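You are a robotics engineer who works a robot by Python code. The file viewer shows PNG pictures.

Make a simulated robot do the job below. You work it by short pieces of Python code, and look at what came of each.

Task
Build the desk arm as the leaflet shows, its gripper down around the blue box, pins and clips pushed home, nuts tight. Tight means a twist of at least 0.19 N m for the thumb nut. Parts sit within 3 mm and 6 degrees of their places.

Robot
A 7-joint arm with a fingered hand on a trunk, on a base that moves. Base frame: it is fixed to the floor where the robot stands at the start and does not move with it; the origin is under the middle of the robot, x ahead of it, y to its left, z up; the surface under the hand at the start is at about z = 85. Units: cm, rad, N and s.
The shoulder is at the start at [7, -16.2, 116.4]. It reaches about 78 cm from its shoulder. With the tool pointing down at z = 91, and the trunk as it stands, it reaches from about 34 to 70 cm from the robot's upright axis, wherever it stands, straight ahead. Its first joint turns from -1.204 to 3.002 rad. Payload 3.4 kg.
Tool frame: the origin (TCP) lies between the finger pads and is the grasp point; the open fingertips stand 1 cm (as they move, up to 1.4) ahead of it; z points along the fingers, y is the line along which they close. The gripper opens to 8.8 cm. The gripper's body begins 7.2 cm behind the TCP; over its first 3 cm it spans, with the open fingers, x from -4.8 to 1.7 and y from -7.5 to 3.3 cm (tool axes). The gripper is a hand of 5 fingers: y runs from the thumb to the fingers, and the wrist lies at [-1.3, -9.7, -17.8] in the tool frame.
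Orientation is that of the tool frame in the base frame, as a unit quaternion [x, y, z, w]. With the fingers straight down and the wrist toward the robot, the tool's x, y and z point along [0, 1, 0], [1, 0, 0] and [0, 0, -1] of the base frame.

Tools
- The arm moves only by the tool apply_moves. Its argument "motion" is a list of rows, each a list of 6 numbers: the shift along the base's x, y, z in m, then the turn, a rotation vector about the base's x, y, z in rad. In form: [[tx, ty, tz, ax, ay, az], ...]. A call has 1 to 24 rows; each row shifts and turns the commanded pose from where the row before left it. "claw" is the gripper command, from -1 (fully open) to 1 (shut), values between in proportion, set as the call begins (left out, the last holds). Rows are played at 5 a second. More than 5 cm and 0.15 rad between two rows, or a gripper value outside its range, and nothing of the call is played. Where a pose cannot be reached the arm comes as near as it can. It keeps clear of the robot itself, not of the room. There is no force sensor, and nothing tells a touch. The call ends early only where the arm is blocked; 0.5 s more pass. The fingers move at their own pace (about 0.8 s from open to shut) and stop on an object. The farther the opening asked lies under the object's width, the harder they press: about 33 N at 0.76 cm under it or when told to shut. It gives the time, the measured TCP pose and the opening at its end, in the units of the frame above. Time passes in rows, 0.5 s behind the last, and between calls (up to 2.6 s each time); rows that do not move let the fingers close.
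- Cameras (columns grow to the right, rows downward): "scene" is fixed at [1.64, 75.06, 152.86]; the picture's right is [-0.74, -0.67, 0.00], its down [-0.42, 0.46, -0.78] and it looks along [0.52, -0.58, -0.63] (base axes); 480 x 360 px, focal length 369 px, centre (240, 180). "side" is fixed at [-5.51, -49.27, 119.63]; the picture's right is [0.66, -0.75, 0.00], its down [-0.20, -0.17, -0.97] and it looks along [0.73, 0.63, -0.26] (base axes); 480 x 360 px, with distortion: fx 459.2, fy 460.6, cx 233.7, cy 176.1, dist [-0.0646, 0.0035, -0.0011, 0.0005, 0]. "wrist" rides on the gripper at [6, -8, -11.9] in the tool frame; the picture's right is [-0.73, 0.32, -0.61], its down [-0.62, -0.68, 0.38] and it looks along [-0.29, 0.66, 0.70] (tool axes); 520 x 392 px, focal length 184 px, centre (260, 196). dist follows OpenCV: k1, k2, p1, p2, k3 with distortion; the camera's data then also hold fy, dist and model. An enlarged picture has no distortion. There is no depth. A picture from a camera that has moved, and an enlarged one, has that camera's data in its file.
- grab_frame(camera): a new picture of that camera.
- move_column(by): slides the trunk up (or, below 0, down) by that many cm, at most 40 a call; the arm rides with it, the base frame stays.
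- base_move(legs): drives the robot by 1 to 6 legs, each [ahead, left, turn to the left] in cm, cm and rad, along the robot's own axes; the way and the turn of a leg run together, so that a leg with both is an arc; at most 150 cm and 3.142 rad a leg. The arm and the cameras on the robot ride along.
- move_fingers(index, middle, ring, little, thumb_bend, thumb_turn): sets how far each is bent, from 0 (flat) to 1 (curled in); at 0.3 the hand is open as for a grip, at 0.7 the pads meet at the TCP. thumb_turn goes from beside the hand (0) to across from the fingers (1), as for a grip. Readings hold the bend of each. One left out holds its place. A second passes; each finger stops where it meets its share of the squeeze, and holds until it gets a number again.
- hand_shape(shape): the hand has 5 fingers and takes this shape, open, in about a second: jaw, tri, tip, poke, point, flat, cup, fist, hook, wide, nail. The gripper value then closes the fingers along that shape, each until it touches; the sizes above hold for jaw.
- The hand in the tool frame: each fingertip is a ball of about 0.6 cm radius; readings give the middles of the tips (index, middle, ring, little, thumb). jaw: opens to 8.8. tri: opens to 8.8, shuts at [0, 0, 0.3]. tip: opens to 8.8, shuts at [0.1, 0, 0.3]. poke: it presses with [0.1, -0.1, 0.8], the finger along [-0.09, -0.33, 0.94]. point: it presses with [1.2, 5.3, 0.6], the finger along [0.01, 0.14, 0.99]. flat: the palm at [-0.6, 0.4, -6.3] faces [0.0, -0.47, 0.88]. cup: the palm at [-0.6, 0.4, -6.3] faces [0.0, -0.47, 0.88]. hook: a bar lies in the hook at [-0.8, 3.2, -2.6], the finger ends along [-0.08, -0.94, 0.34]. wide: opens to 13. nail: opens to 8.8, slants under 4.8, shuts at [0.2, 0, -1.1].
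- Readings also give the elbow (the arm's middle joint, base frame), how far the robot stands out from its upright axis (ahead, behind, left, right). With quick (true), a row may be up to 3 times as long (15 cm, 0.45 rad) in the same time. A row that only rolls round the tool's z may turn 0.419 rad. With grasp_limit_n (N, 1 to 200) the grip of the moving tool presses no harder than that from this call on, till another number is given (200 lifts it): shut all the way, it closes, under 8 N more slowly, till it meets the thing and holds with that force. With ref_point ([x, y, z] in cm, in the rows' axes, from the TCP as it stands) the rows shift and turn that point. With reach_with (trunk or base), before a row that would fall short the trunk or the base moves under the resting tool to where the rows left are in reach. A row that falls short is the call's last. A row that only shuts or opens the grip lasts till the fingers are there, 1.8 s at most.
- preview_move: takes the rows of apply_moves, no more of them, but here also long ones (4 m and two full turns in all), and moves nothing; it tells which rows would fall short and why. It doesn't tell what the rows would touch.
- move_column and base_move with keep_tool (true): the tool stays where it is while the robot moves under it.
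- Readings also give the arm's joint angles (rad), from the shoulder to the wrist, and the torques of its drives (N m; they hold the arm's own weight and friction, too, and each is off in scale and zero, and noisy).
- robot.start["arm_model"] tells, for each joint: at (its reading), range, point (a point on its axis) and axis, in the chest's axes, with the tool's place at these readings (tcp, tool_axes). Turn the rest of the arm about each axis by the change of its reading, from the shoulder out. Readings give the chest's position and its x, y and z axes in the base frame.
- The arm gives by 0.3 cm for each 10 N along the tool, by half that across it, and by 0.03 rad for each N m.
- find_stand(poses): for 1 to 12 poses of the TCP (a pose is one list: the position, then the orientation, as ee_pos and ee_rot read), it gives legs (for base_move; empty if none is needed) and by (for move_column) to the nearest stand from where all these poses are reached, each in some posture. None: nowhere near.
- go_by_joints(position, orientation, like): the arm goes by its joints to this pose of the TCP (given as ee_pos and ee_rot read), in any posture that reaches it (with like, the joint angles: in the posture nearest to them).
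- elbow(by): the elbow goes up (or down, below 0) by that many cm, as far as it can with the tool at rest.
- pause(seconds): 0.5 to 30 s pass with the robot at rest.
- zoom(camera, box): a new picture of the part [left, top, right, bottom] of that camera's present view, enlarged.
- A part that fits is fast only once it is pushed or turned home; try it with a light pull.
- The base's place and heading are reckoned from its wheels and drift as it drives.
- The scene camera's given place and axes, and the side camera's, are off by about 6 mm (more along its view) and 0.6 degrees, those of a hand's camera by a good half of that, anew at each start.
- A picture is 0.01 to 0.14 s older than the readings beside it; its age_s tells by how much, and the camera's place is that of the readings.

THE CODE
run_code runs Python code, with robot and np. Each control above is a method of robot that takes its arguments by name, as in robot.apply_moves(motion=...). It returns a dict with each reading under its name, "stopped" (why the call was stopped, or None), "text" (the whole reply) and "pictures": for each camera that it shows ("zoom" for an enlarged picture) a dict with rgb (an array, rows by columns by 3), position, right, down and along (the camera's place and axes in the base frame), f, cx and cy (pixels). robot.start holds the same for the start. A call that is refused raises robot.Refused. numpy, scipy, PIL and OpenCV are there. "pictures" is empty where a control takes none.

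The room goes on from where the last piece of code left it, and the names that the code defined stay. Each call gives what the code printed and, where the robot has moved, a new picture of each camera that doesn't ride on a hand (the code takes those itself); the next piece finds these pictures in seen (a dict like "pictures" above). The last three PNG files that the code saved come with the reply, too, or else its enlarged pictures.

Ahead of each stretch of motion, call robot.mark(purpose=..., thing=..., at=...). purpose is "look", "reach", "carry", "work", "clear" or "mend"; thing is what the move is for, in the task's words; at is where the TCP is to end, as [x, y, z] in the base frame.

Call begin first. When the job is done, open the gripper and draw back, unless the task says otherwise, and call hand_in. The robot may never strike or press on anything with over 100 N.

Request:
begin()

```text
The code runs in /workdir/runs/start0.
time: 0.0
ee_pos: [44.32, -10.93, 115.93]
ee_rot: [0.708, 0.707, 0.0, -0.001]
gripper_width: 8.77
shape: jaw
bend: [0.3, 0.3, 0.3, 0.3, 0.3, 0.97]
fingertips: [[0.47, 4.95, 0.18], [-0.96, 5.0, 0.33], [-2.28, 5.03, 0.06], [-3.62, 4.85, -1.63], [0.0, -5.0, 0.1]]
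joint angles: [2.435, 0.766, -1.946, 2.128, 1.588, -1.3, 1.328]
joint torques: [9.14, -3.08, 4.04, -2.96, -0.48, 0.07, 0.05]
elbow: [23.66, -35.43, 133.76]
trunk travel left (down, up): [-65.0, 29.0]
robot x, y, heading: [-0.16, -0.29, -0.001]
stands out: [50.8, 26.1, 26.1, 42.8]
chest position: [0.07, -0.28, 116.37]
chest axes: [[1.0, 0.0, -0.0005], [0.0, 1.0, 0.0016], [0.0005, -0.0016, 1.0]]
at 0 s; pictures: scene, side
```

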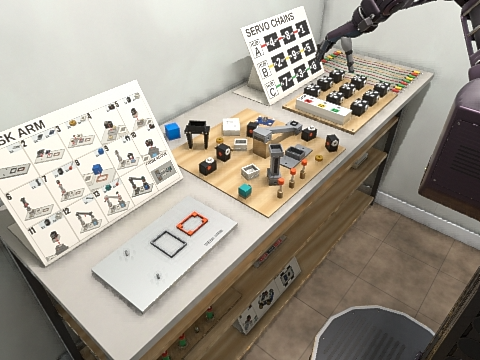

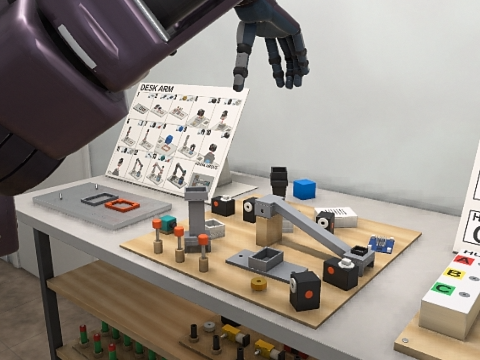

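```python
from PIL import Image
import json, os
print(os.getcwd())
print({k:v for k,v in robot.start.items() if k not in ('pictures','text')})
for k,p in robot.start['pictures'].items():
    print(k,{a:b for a,b in p.items() if a!='rgb'})
def Z(cam,box,name=None):
    r=robot.zoom(camera=cam,box=box)
    p=r['pictures']['zoom']
    if name: Image.fromarray(p['rgb']).save(name)
    return p
p=Z('scene',[0,75,190,270],'a.png'); print(p['rgb'].shape, {a:b for a,b in p.items() if a!='rgb'})
p=Z('side',[100,75,260,205],'b.png')
p=Z('scene',[155,100,355,225],'c.png')
```

```text
/workdir/runs/start0
{'stopped': None, 'time': 0.0, 'ee_pos': [44.32, -10.93, 115.93], 'ee_rot': [0.708, 0.707, 0.0, -0.001], 'gripper_width': 8.77, 'shape': 'jaw', 'bend': [0.3, 0.3, 0.3, 0.3, 0.3, 0.97], 'fingertips': [[0.47, 4.95, 0.18], [-0.96, 5.0, 0.33], [-2.28, 5.03, 0.06], [-3.62, 4.85, -1.63], [0.0, -5.0, 0.1]], 'joint angles': [2.435, 0.766, -1.946, 2.128, 1.588, -1.3, 1.328], 'joint torques': [9.14, -3.08, 4.04, -2.96, -0.48, 0.07, 0.05], 'elbow': [23.66, -35.43, 133.76], 'trunk travel left (down, up)': [-65.0, 29.0], 'robot x, y, heading': [-0.16, -0.29, -0.001], 'stands out': [50.8, 26.1, 26.1, 42.8], 'chest position': [0.07, -0.28, 116.37], 'chest axes': [[1.0, 0.0, -0.0005], [0.0, 1.0, 0.0016], [0.0005, -0.0016, 1.0]], 'arm_model': {'at': [2.43508, 0.76672, -1.94569, 2.12773, 1.58895, -1.30079, 1.32889], 'range': [[-1.15192, 2.96706], [-0.40143, 2.56563], [-2.56563, 2.56563], [0.03491, 2.51327], [-2.86234, 2.86234], [-1.41372, 1.41372], [-3.00197, 3.00197]], 'point': [[6.94, -9.33, 0.02], [6.94, -15.98, 0.03], [11.27, -22.41, 5.12], [23.37, -35.48, 17.71], [28.43, -28.33, 18.79], [34.56, -11.72, 17.44], [37.87, -11.73, 13.05]], 'axis': [[0.0, -1.0, 0.0016], [0.7609, -0.001, -0.6488], [0.4673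, -0.6929, 0.5491], [-0.5432, 0.265, 0.7967], [0.3452, 0.9355, -0.0758], [0.7751, -0.2385, 0.5851], [0.6022, -0.0017, -0.7983]], 'slides': [False, False, False, False, False, False, False], 'tcp': [44.26, -10.5, -0.34], 'tool_axes': [[0.0001, 1.0, -0.002], [1.0, -0.0001, 0.0005], [0.0005, -0.002, -1.0]]}}
scene {'position': array([  1.64,  75.06, 152.86]), 'right': array([-0.7414, -0.6711,  0.    ]), 'down': array([-0.4196,  0.4636, -0.7804]), 'along': array([ 0.5237, -0.5785, -0.6253]), 'f': 369.0, 'cx': 240.0, 'cy': 180.0, 'age_s': 0.089}
wrist {'position': array([ 36.51,  -4.86, 127.93]), 'right': array([ 0.3234, -0.7268,  0.6059]), 'down': array([-0.6808, -0.6235, -0.3845]), 'along': array([ 0.6573, -0.2881, -0.6964]), 'f': 183.7, 'cx': 260.0, 'cy': 196.0, 'age_s': 0.121}
side {'position': array([ -5.51, -49.27, 119.63]), 'right': array([ 0.6572, -0.7537,  0.    ]), 'down': array([-0.1954, -0.1703, -0.9658]), 'along': array([ 0.7279,  0.6348, -0.2592]), 'f': 459.2, 'cx': 233.7, 'cy': 176.1, 'fy': 460.6, 'dist': array([-0.0646,  0.0035, -0.0011,  0.0005,  0.    ]), 'model': 'radial', 'age_s': 0.091}
(360, 480, 3) {'position': array([  1.64,  75.06, 152.86]), 'right': array([-0.7414, -0.6711,  0.    ]), 'down': array([-0.4196,  0.4636, -0.7804]), 'along': array([ 0.5237, -0.5785, -0.6253]), 'f': 681.2, 'cx': 443.1, 'cy': 193.8, 'age_s': 0.089}
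at 0 s; pictures: a.png, b.png, c.png
```

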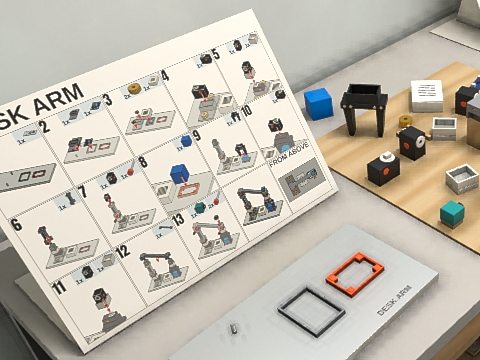

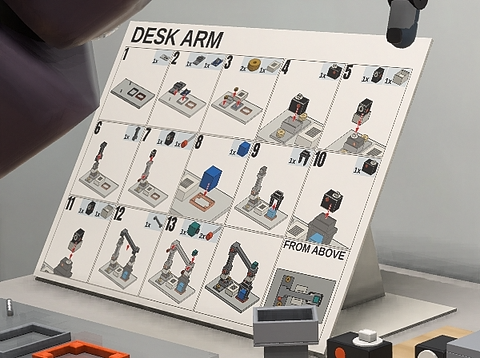

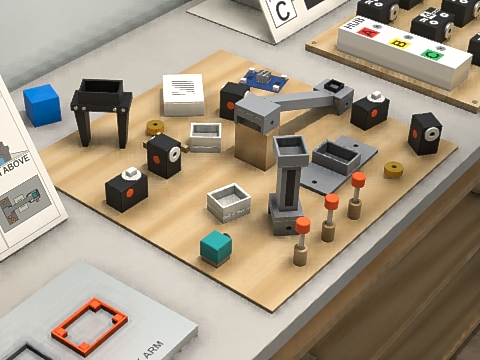

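```python
import cv2
def mosaic(cam,box,S=6):
    # enlarged (undistorted) mosaic; returns img and cam dict
    l,t,r,b=box
    base=robot.start['pictures'][cam]
    tiles=[]
    w,h=480/S,360/S
    if cam=='wrist': w,h=520/S,392/S
    for y in np.arange(t,b,h*0.9):
        for x in np.arange(l,r,w*0.9):
            W,H=(520,392) if cam=='wrist' else (480,360)
            x0=min(x,W-w); y0=min(y,H-h)
            tiles.append(robot.zoom(camera=cam,box=[float(x0),float(y0),float(x0+w),float(y0+h)])['pictures']['zoom'])
    return tiles
T=mosaic('scene',[0,75,80,130])
for p in T: print(p['rgb'].shape,{a:b for a,b in p.items() if a!='rgb'})
T=mosaic('side',[100,75,180,130])
for p in T: print(p['rgb'].shape,{a:b for a,b in p.items() if a!='rgb'})
```

```text
(360, 480, 3) {'position': array([  1.64,  75.06, 152.86]), 'right': array([-0.7414, -0.6711,  0.    ]), 'down': array([-0.4196,  0.4636, -0.7804]), 'along': array([ 0.5237, -0.5785, -0.6253]), 'f': 2213.8, 'cx': 1440.0, 'cy': 630.0, 'age_s': 0.089}
(360, 480, 3) {'position': array([  1.64,  75.06, 152.86]), 'right': array([-0.7414, -0.6711,  0.    ]), 'down': array([-0.4196,  0.4636, -0.7804]), 'along': array([ 0.5237, -0.5785, -0.6253]), 'f': 2213.8, 'cx': 1008.0, 'cy': 630.0, 'age_s': 0.089}
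(360, 480, 3) {'position': array([  1.64,  75.06, 152.86]), 'right': array([-0.7414, -0.6711,  0.    ]), 'down': array([-0.4196,  0.4636, -0.7804]), 'along': array([ 0.5237, -0.5785, -0.6253]), 'f': 2213.8, 'cx': 1440.0, 'cy': 306.0, 'age_s': 0.089}
(360, 480, 3) {'position': array([  1.64,  75.06, 152.86]), 'right': array([-0.7414, -0.6711,  0.    ]), 'down': array([-0.4196,  0.4636, -0.7804]), 'along': array([ 0.5237, -0.5785, -0.6253]), 'f': 2213.8, 'cx': 1008.0, 'cy': 306.0, 'age_s': 0.089}
(358, 480, 3) {'position': array([ -5.51, -49.27, 119.63]), 'right': array([ 0.6572, -0.7537,  0.    ]), 'down': array([-0.1954, -0.1703, -0.9658]), 'along': array([ 0.7279,  0.6348, -0.2592]), 'f': 2716.2, 'cx': 797.9, 'cy': 600.7, 'age_s': 0.091}
(358, 480, 3) {'position': array([ -5.51, -49.27, 119.63]), 'right': array([ 0.6572, -0.7537,  0.    ]), 'down': array([-0.1954, -0.1703, -0.9658]), 'along': array([ 0.7279,  0.6348, -0.2592]), 'f': 2736.7, 'cx': 369.7, 'cy': 602.6, 'age_s': 0.091}
(358, 480, 3) {'position': array([ -5.51, -49.27, 119.63]), 'right': array([ 0.6572, -0.7537,  0.    ]), 'down': array([-0.1954, -0.1703, -0.9658]), 'along': array([ 0.7279,  0.6348, -0.2592]), 'f': 2727.7, 'cx': 799.3, 'cy': 280.6, 'age_s': 0.091}
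(358, 480, 3) {'position': array([ -5.51, -49.27, 119.63]), 'right': array([ 0.6572, -0.7537,  0.    ]), 'down': array([-0.1954, -0.1703, -0.9658]), 'along': array([ 0.7279,  0.6348, -0.2592]), 'f': 2744.5, 'cx': 370.1, 'cy': 281.0, 'age_s': 0.091}
at 0 s; pictures: 010_zoom.png, 011_zoom.png, 012_zoom.png
```

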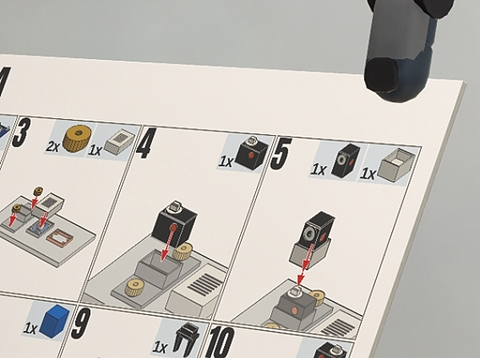

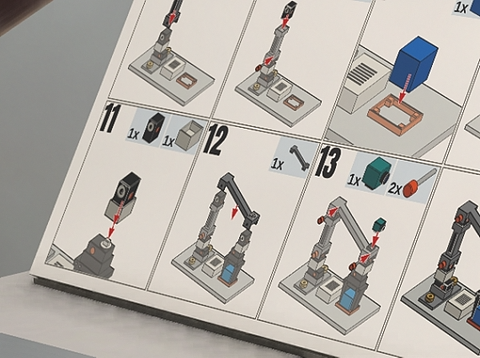

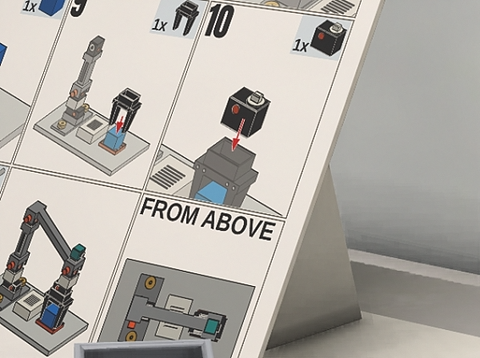

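```python
def stitch(cam,box,S=6):
    tiles=mosaic(cam,box,S)
    F=float(np.mean([t['f'] for t in tiles]))
    lo=np.array([1e9,1e9]);hi=-lo
    for t in tiles:
        h,w=t['rgb'].shape[:2]
        lo=np.minimum(lo,[(0-t['cx'])/t['f']*F,(0-t['cy'])/t['f']*F]); hi=np.maximum(hi,[(w-t['cx'])/t['f']*F,(h-t['cy'])/t['f']*F])
    cx,cy=-np.floor(lo); W,H=np.ceil(hi-lo).astype(int)
    out=np.zeros((H,W,3),np.uint8)
    for t in tiles:
        s=F/t['f']
        M=np.array([[s,0,cx-s*t['cx']+0.5*s-0.5],[0,s,cy-s*t['cy']+0.5*s-0.5]])
        im=cv2.warpAffine(t['rgb'],M,(W,H),flags=cv2.INTER_CUBIC)
        m=np.zeros(t['rgb'].shape[:2],np.uint8); m[2:-2,2:-2]=255
        m=cv2.warpAffine(m,M,(W,H),flags=cv2.INTER_NEAREST)
        out[m>0]=im[m>0]
    c={k:tiles[0][k] for k in ('position','right','down','along')}
    c.update(rgb=out,f=F,cx=float(cx),cy=float(cy))
    return c
SC0=stitch('scene',[0,60,370,320]); SD0=stitch('side',[10,75,440,335])
print(SC0['rgb'].shape,SC0['f'],SC0['cx'],SC0['cy'],SD0['rgb'].shape,SD0['f'],SD0['cx'],SD0['cy'])
Image.fromarray(SC0['rgb']).save('sc0.png'); Image.fromarray(SD0['rgb']).save('sd0.png')
```

```text
(1657, 2641, 3) 2213.8000000000006 1441.0 721.0 (1653, 2647, 3) 2687.3933333333334 1348.0 603.0
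at 0 s; pictures: none, as the robot has not moved
```

View /workdir/runs/start0/sc0.png

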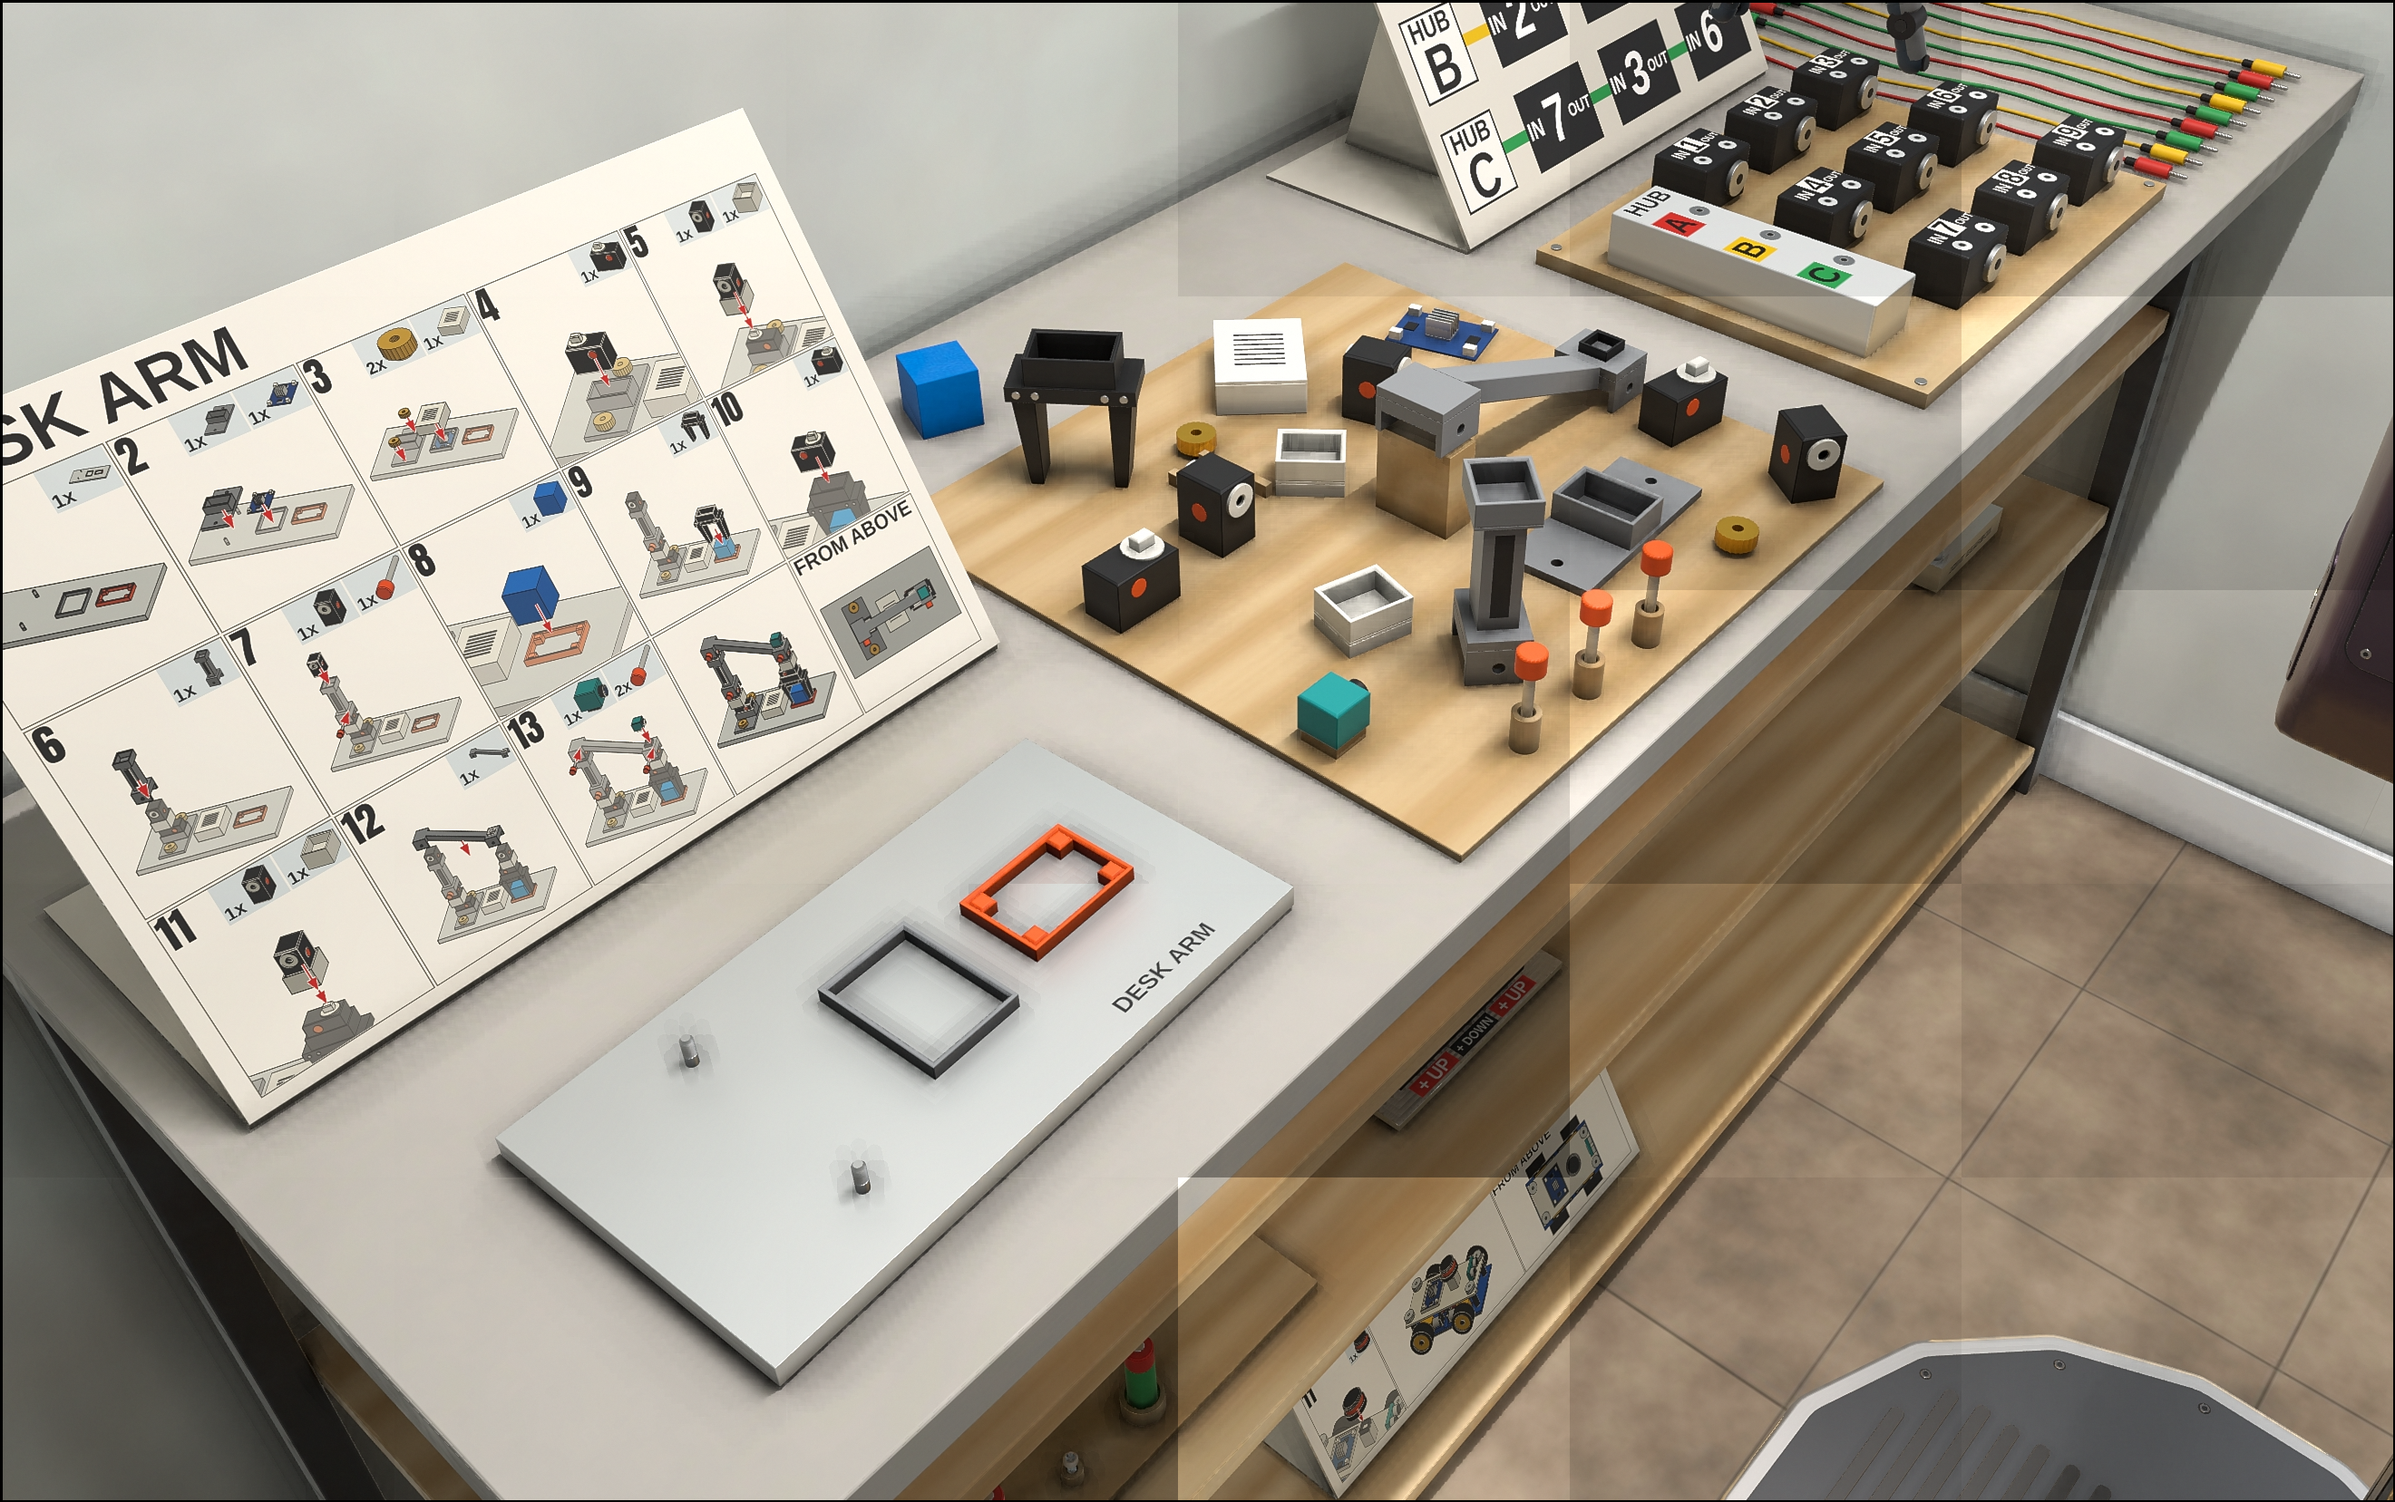

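View /workdir/runs/start0/sd0.png

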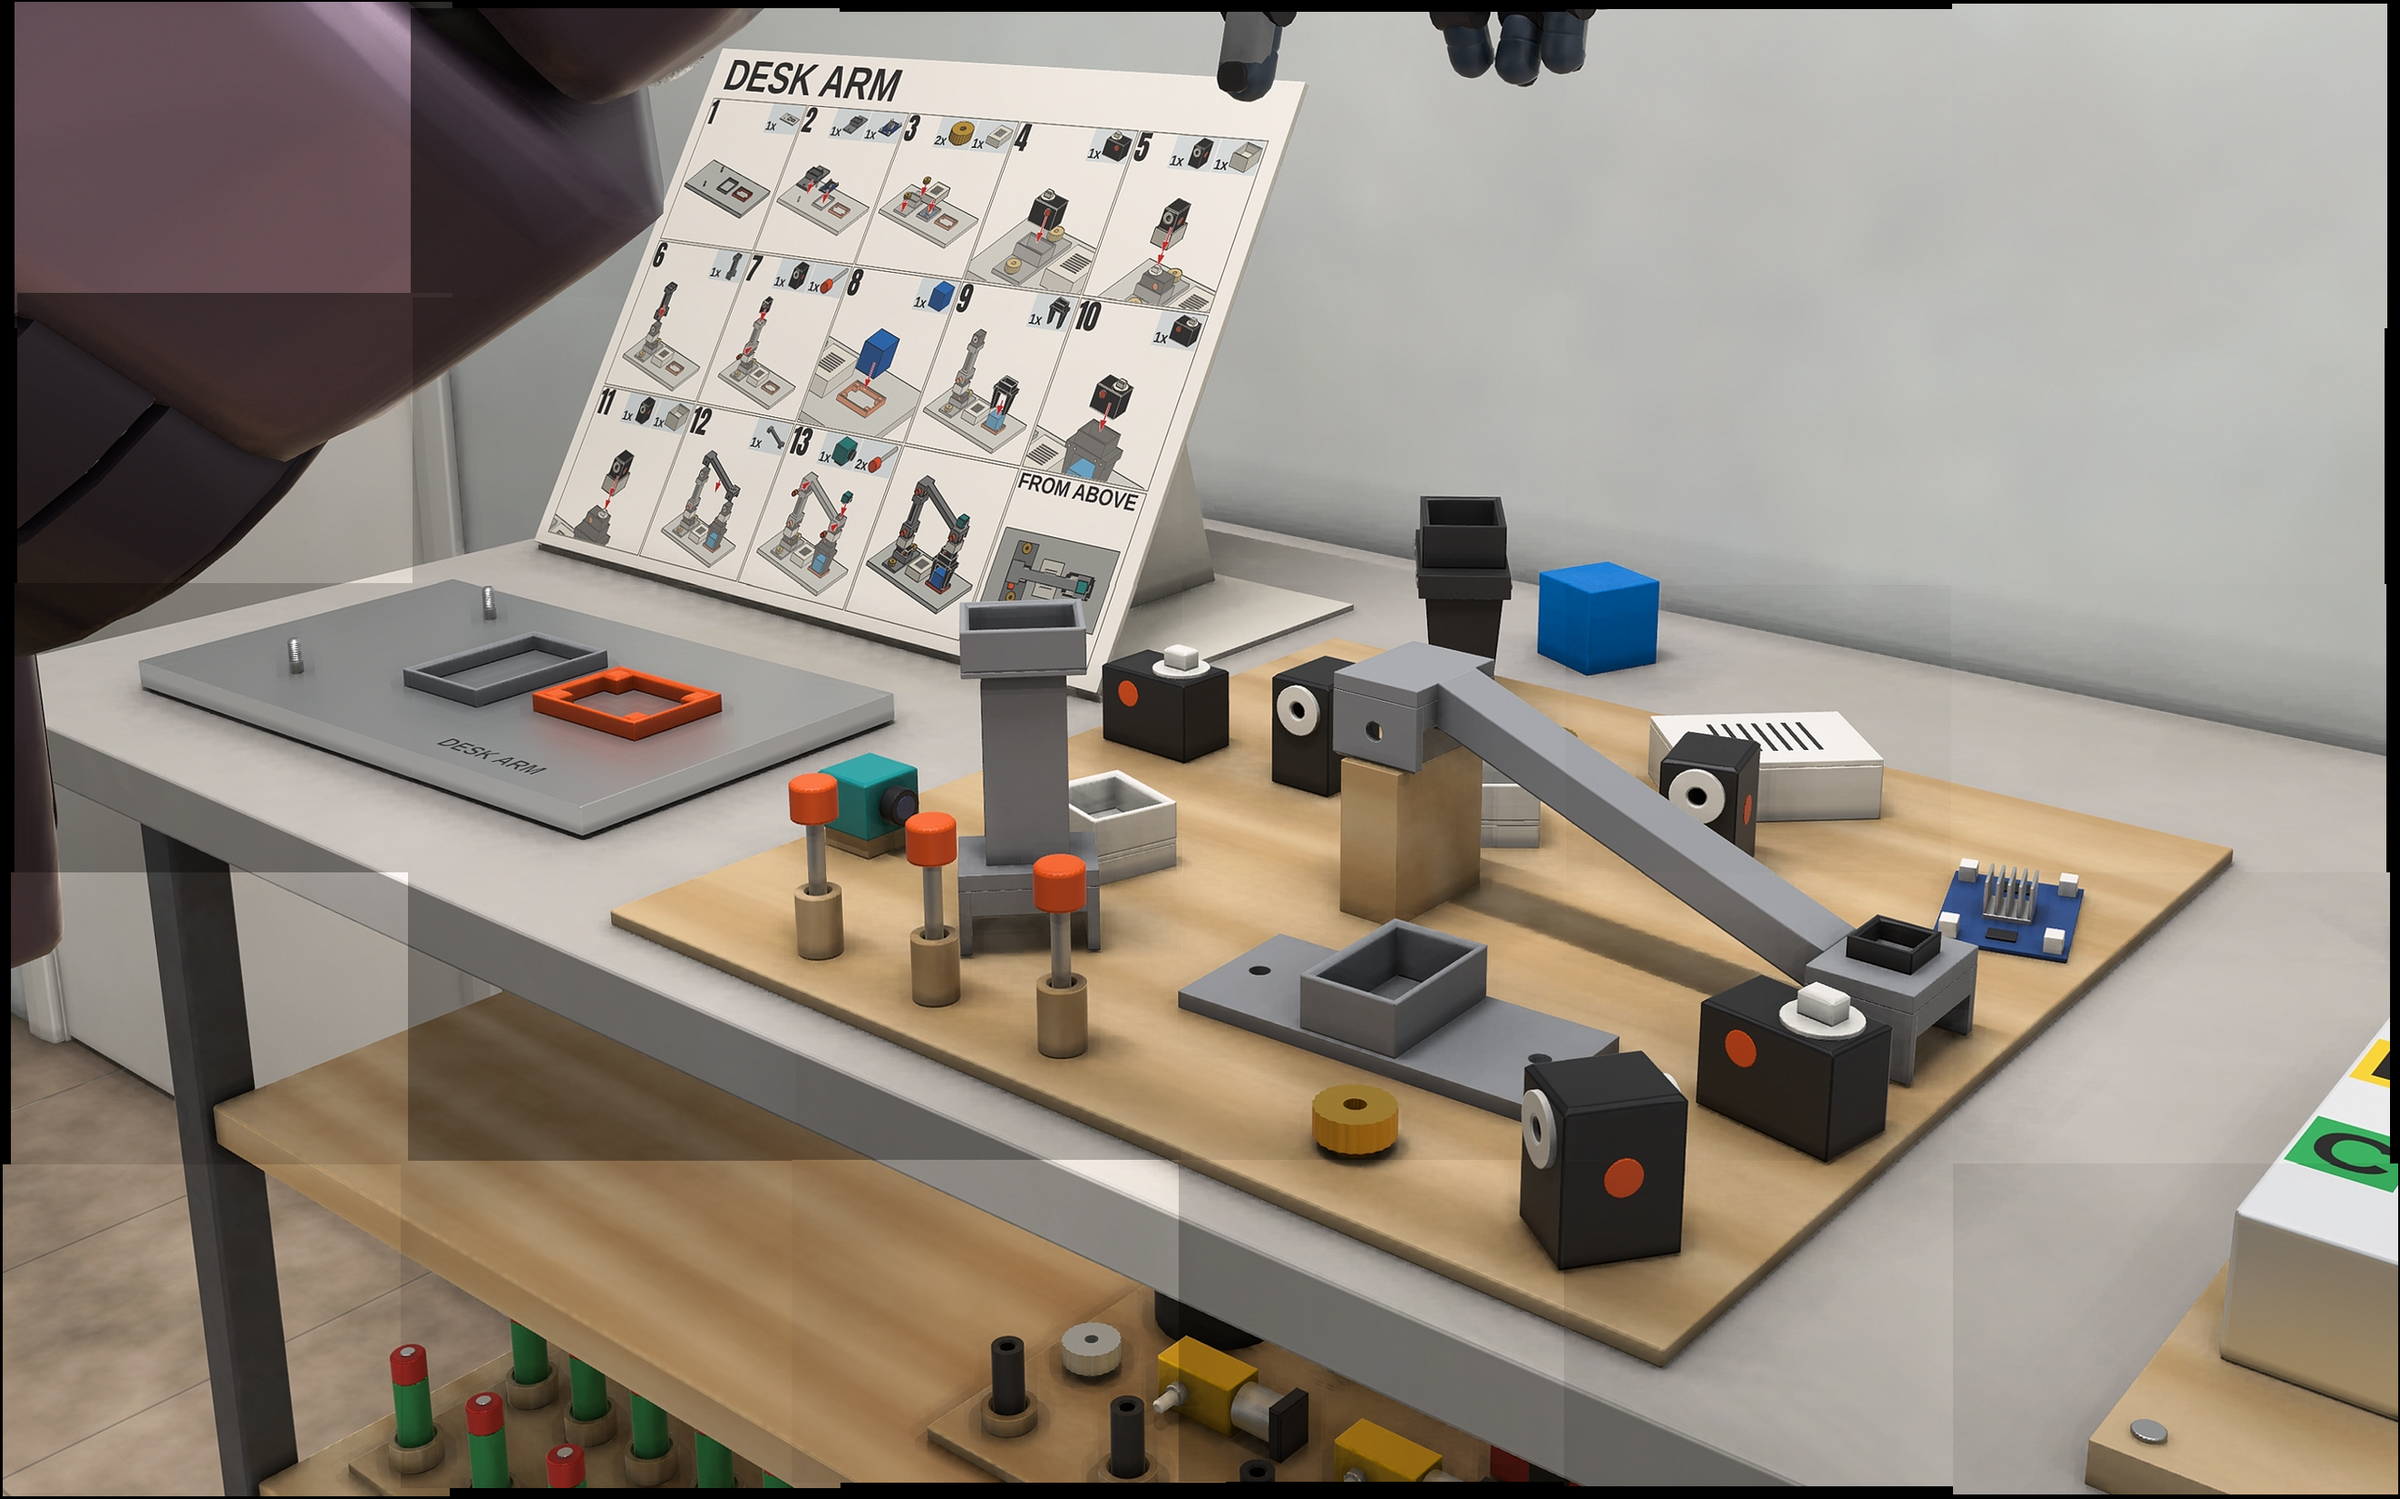

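```python
s1=2641/2410; s2=2647/2422
# grid corners (scene): panel grid 5 x 3
src=np.float32([[760,174],[981,645],[264,1105],[24,737]])*s1
dst=np.float32([[5,0],[5,3],[0,3],[0,1]])
PW,PH=520,640
Hs=cv2.getPerspectiveTransform(src,np.float32(dst*[PW,PH]+[20,20]))
L=cv2.warpPerspective(SC0['rgb'],Hs,(5*PW+40,3*PH+40),flags=cv2.INTER_CUBIC)
Image.fromarray(L).save('leaf_sc.png')
Image.fromarray(L[0:PH+40]).save('l1.png');Image.fromarray(L[PH:2*PH+40]).save('l2.png');Image.fromarray(L[2*PH:3*PH+40]).save('l3.png')
```

```text
at 0 s; pictures: none, as the robot has not moved
```

View /workdir/runs/start0/leaf_sc.png

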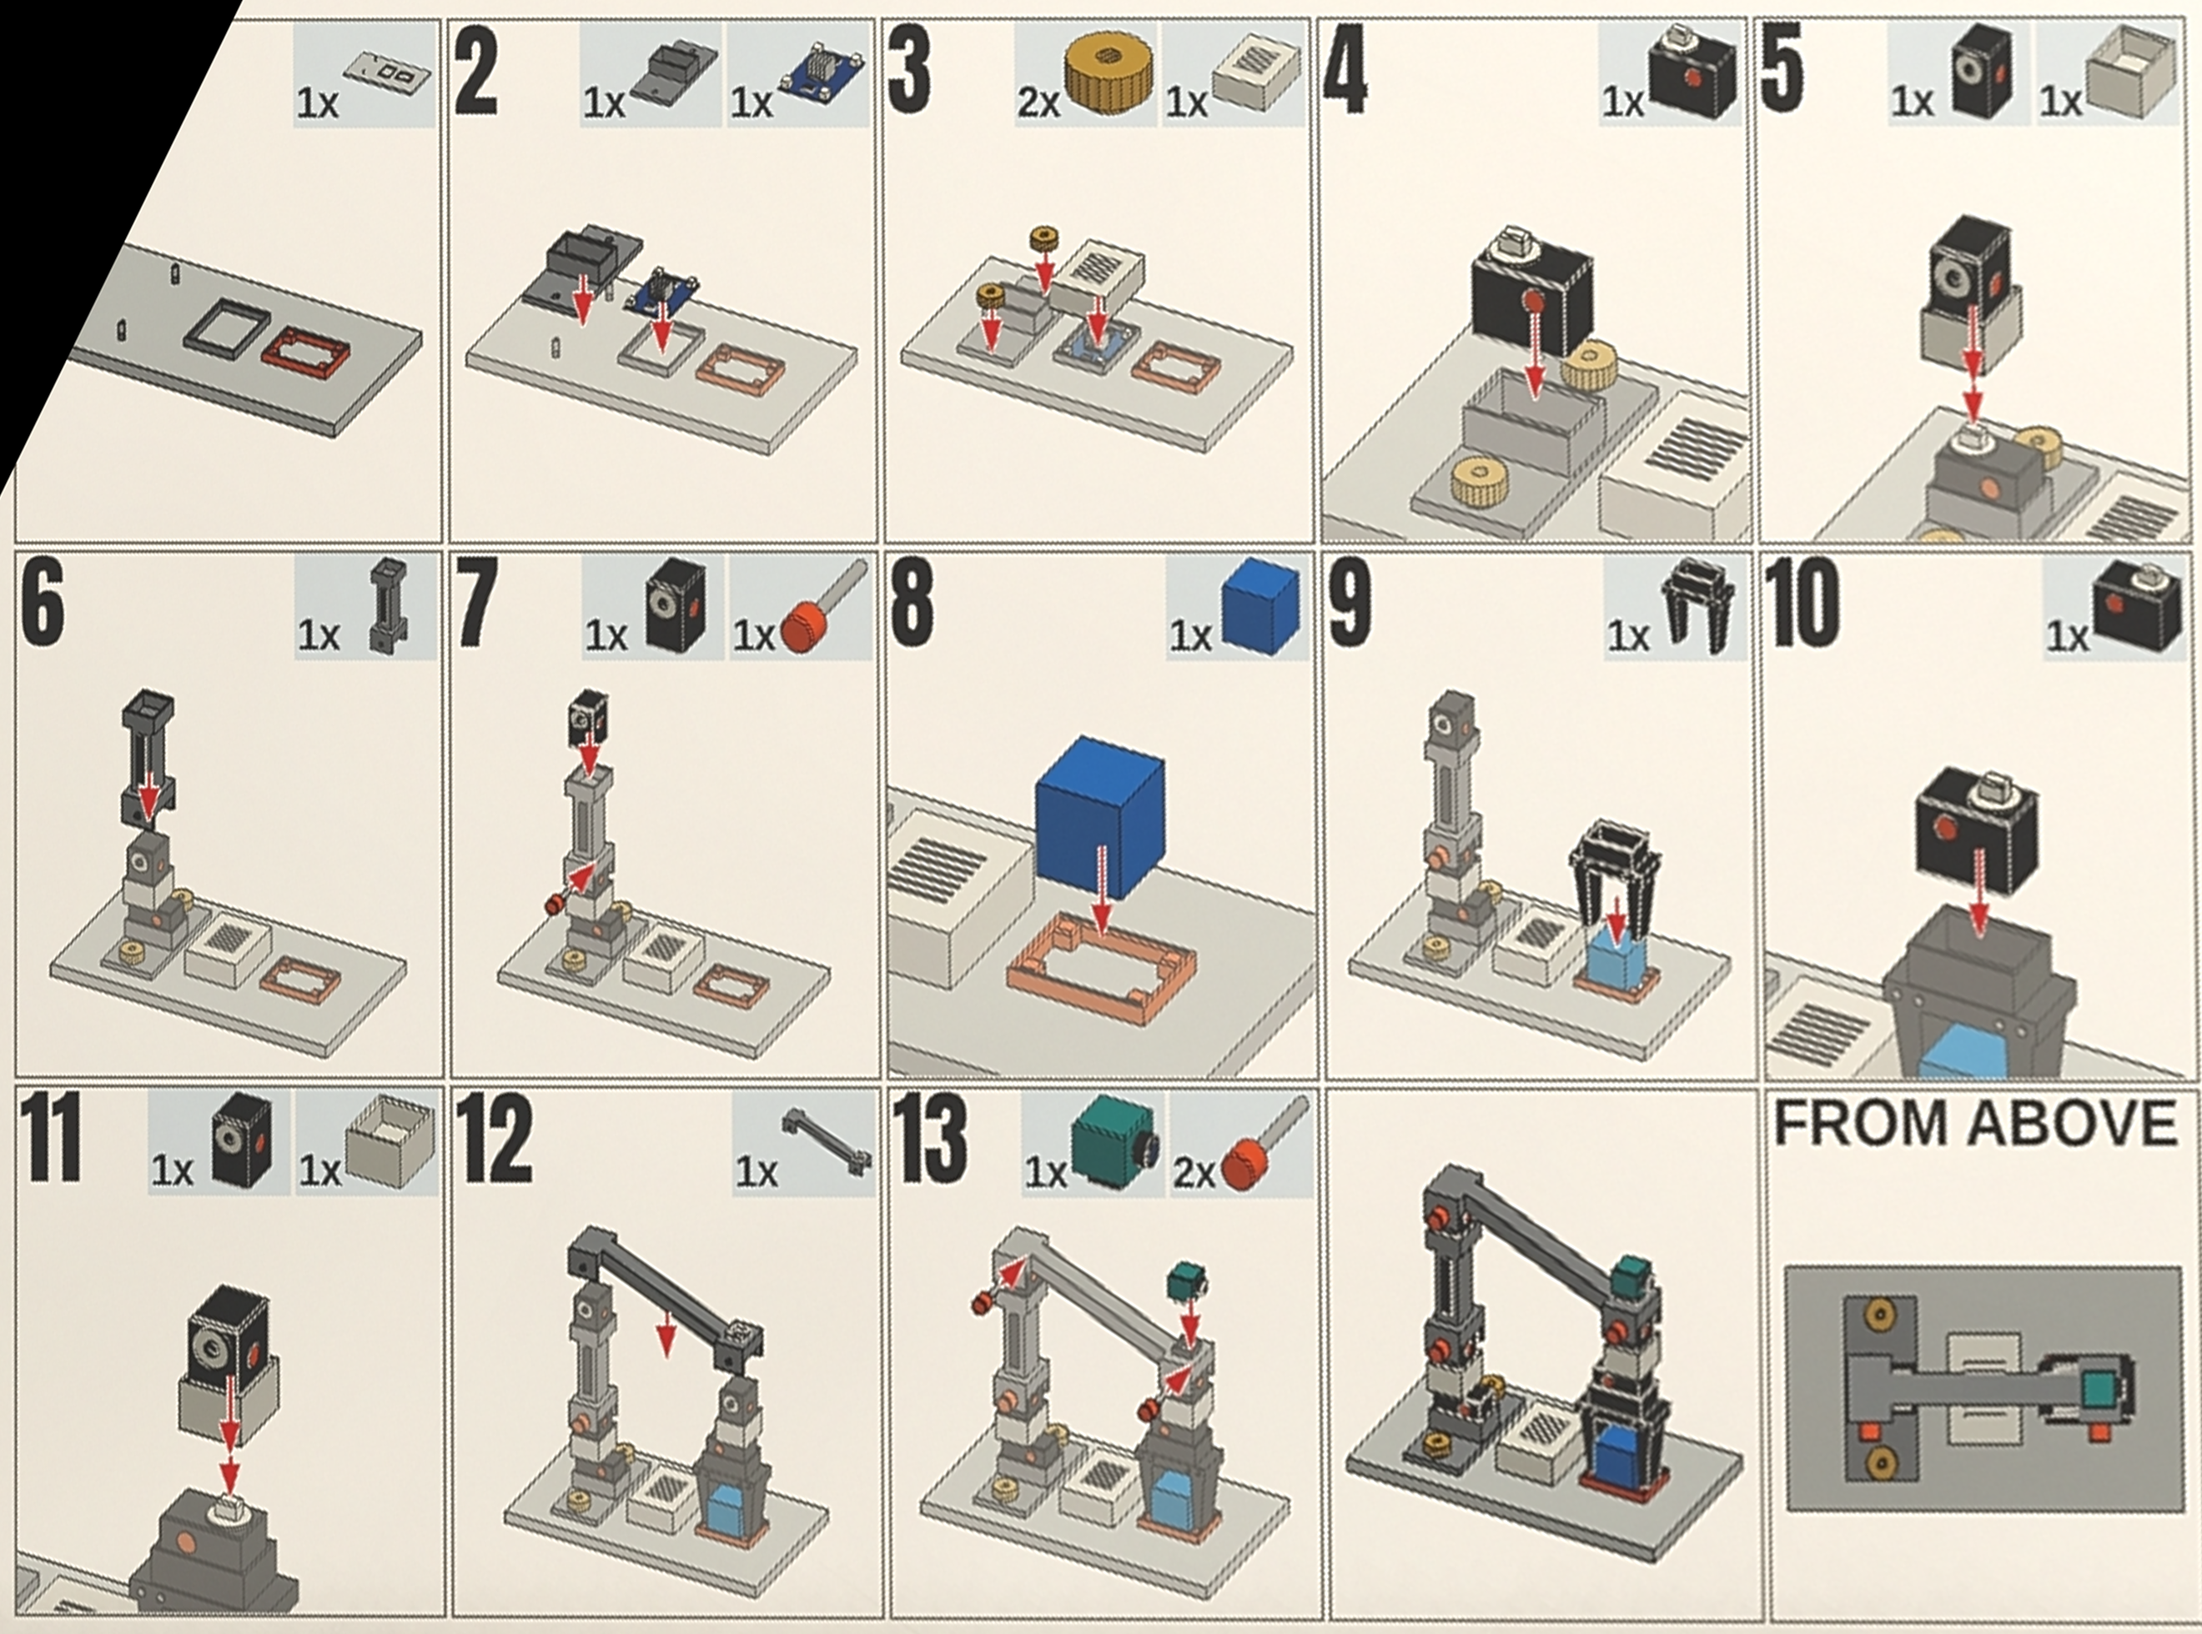

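```python
r=robot.grab_frame(camera='wrist'); p=r['pictures']['wrist']
print({a:b for a,b in p.items() if a!='rgb'})
Image.fromarray(p['rgb']).resize((1040,784),Image.LANCZOS).save('w.png')
print(r['text'])
```

```text
{'position': array([ 36.51,  -4.86, 127.93]), 'right': array([ 0.3234, -0.7268,  0.6059]), 'down': array([-0.6808, -0.6235, -0.3845]), 'along': array([ 0.6573, -0.2881, -0.6964]), 'f': 183.7, 'cx': 260.0, 'cy': 196.0, 'age_s': 0.121}
taken
at 0 s; pictures: w.png
```

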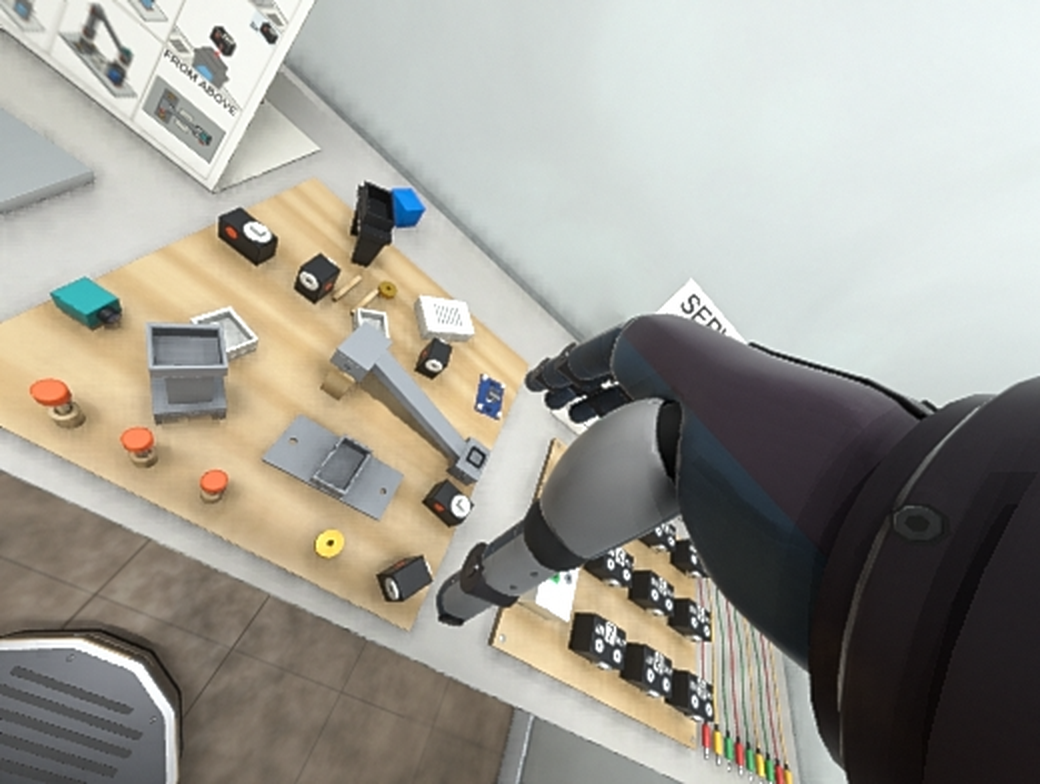

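```python
WR0=stitch('wrist',[0,60,290,330])
print(WR0['rgb'].shape,WR0['f'],WR0['cx'],WR0['cy'])
Image.fromarray(WR0['rgb']).save('wr0.png')
```

```text
(1803, 1924, 3) 1101.9000000000003 1560.0 816.0
at 0 s; pictures: wr0.png
```

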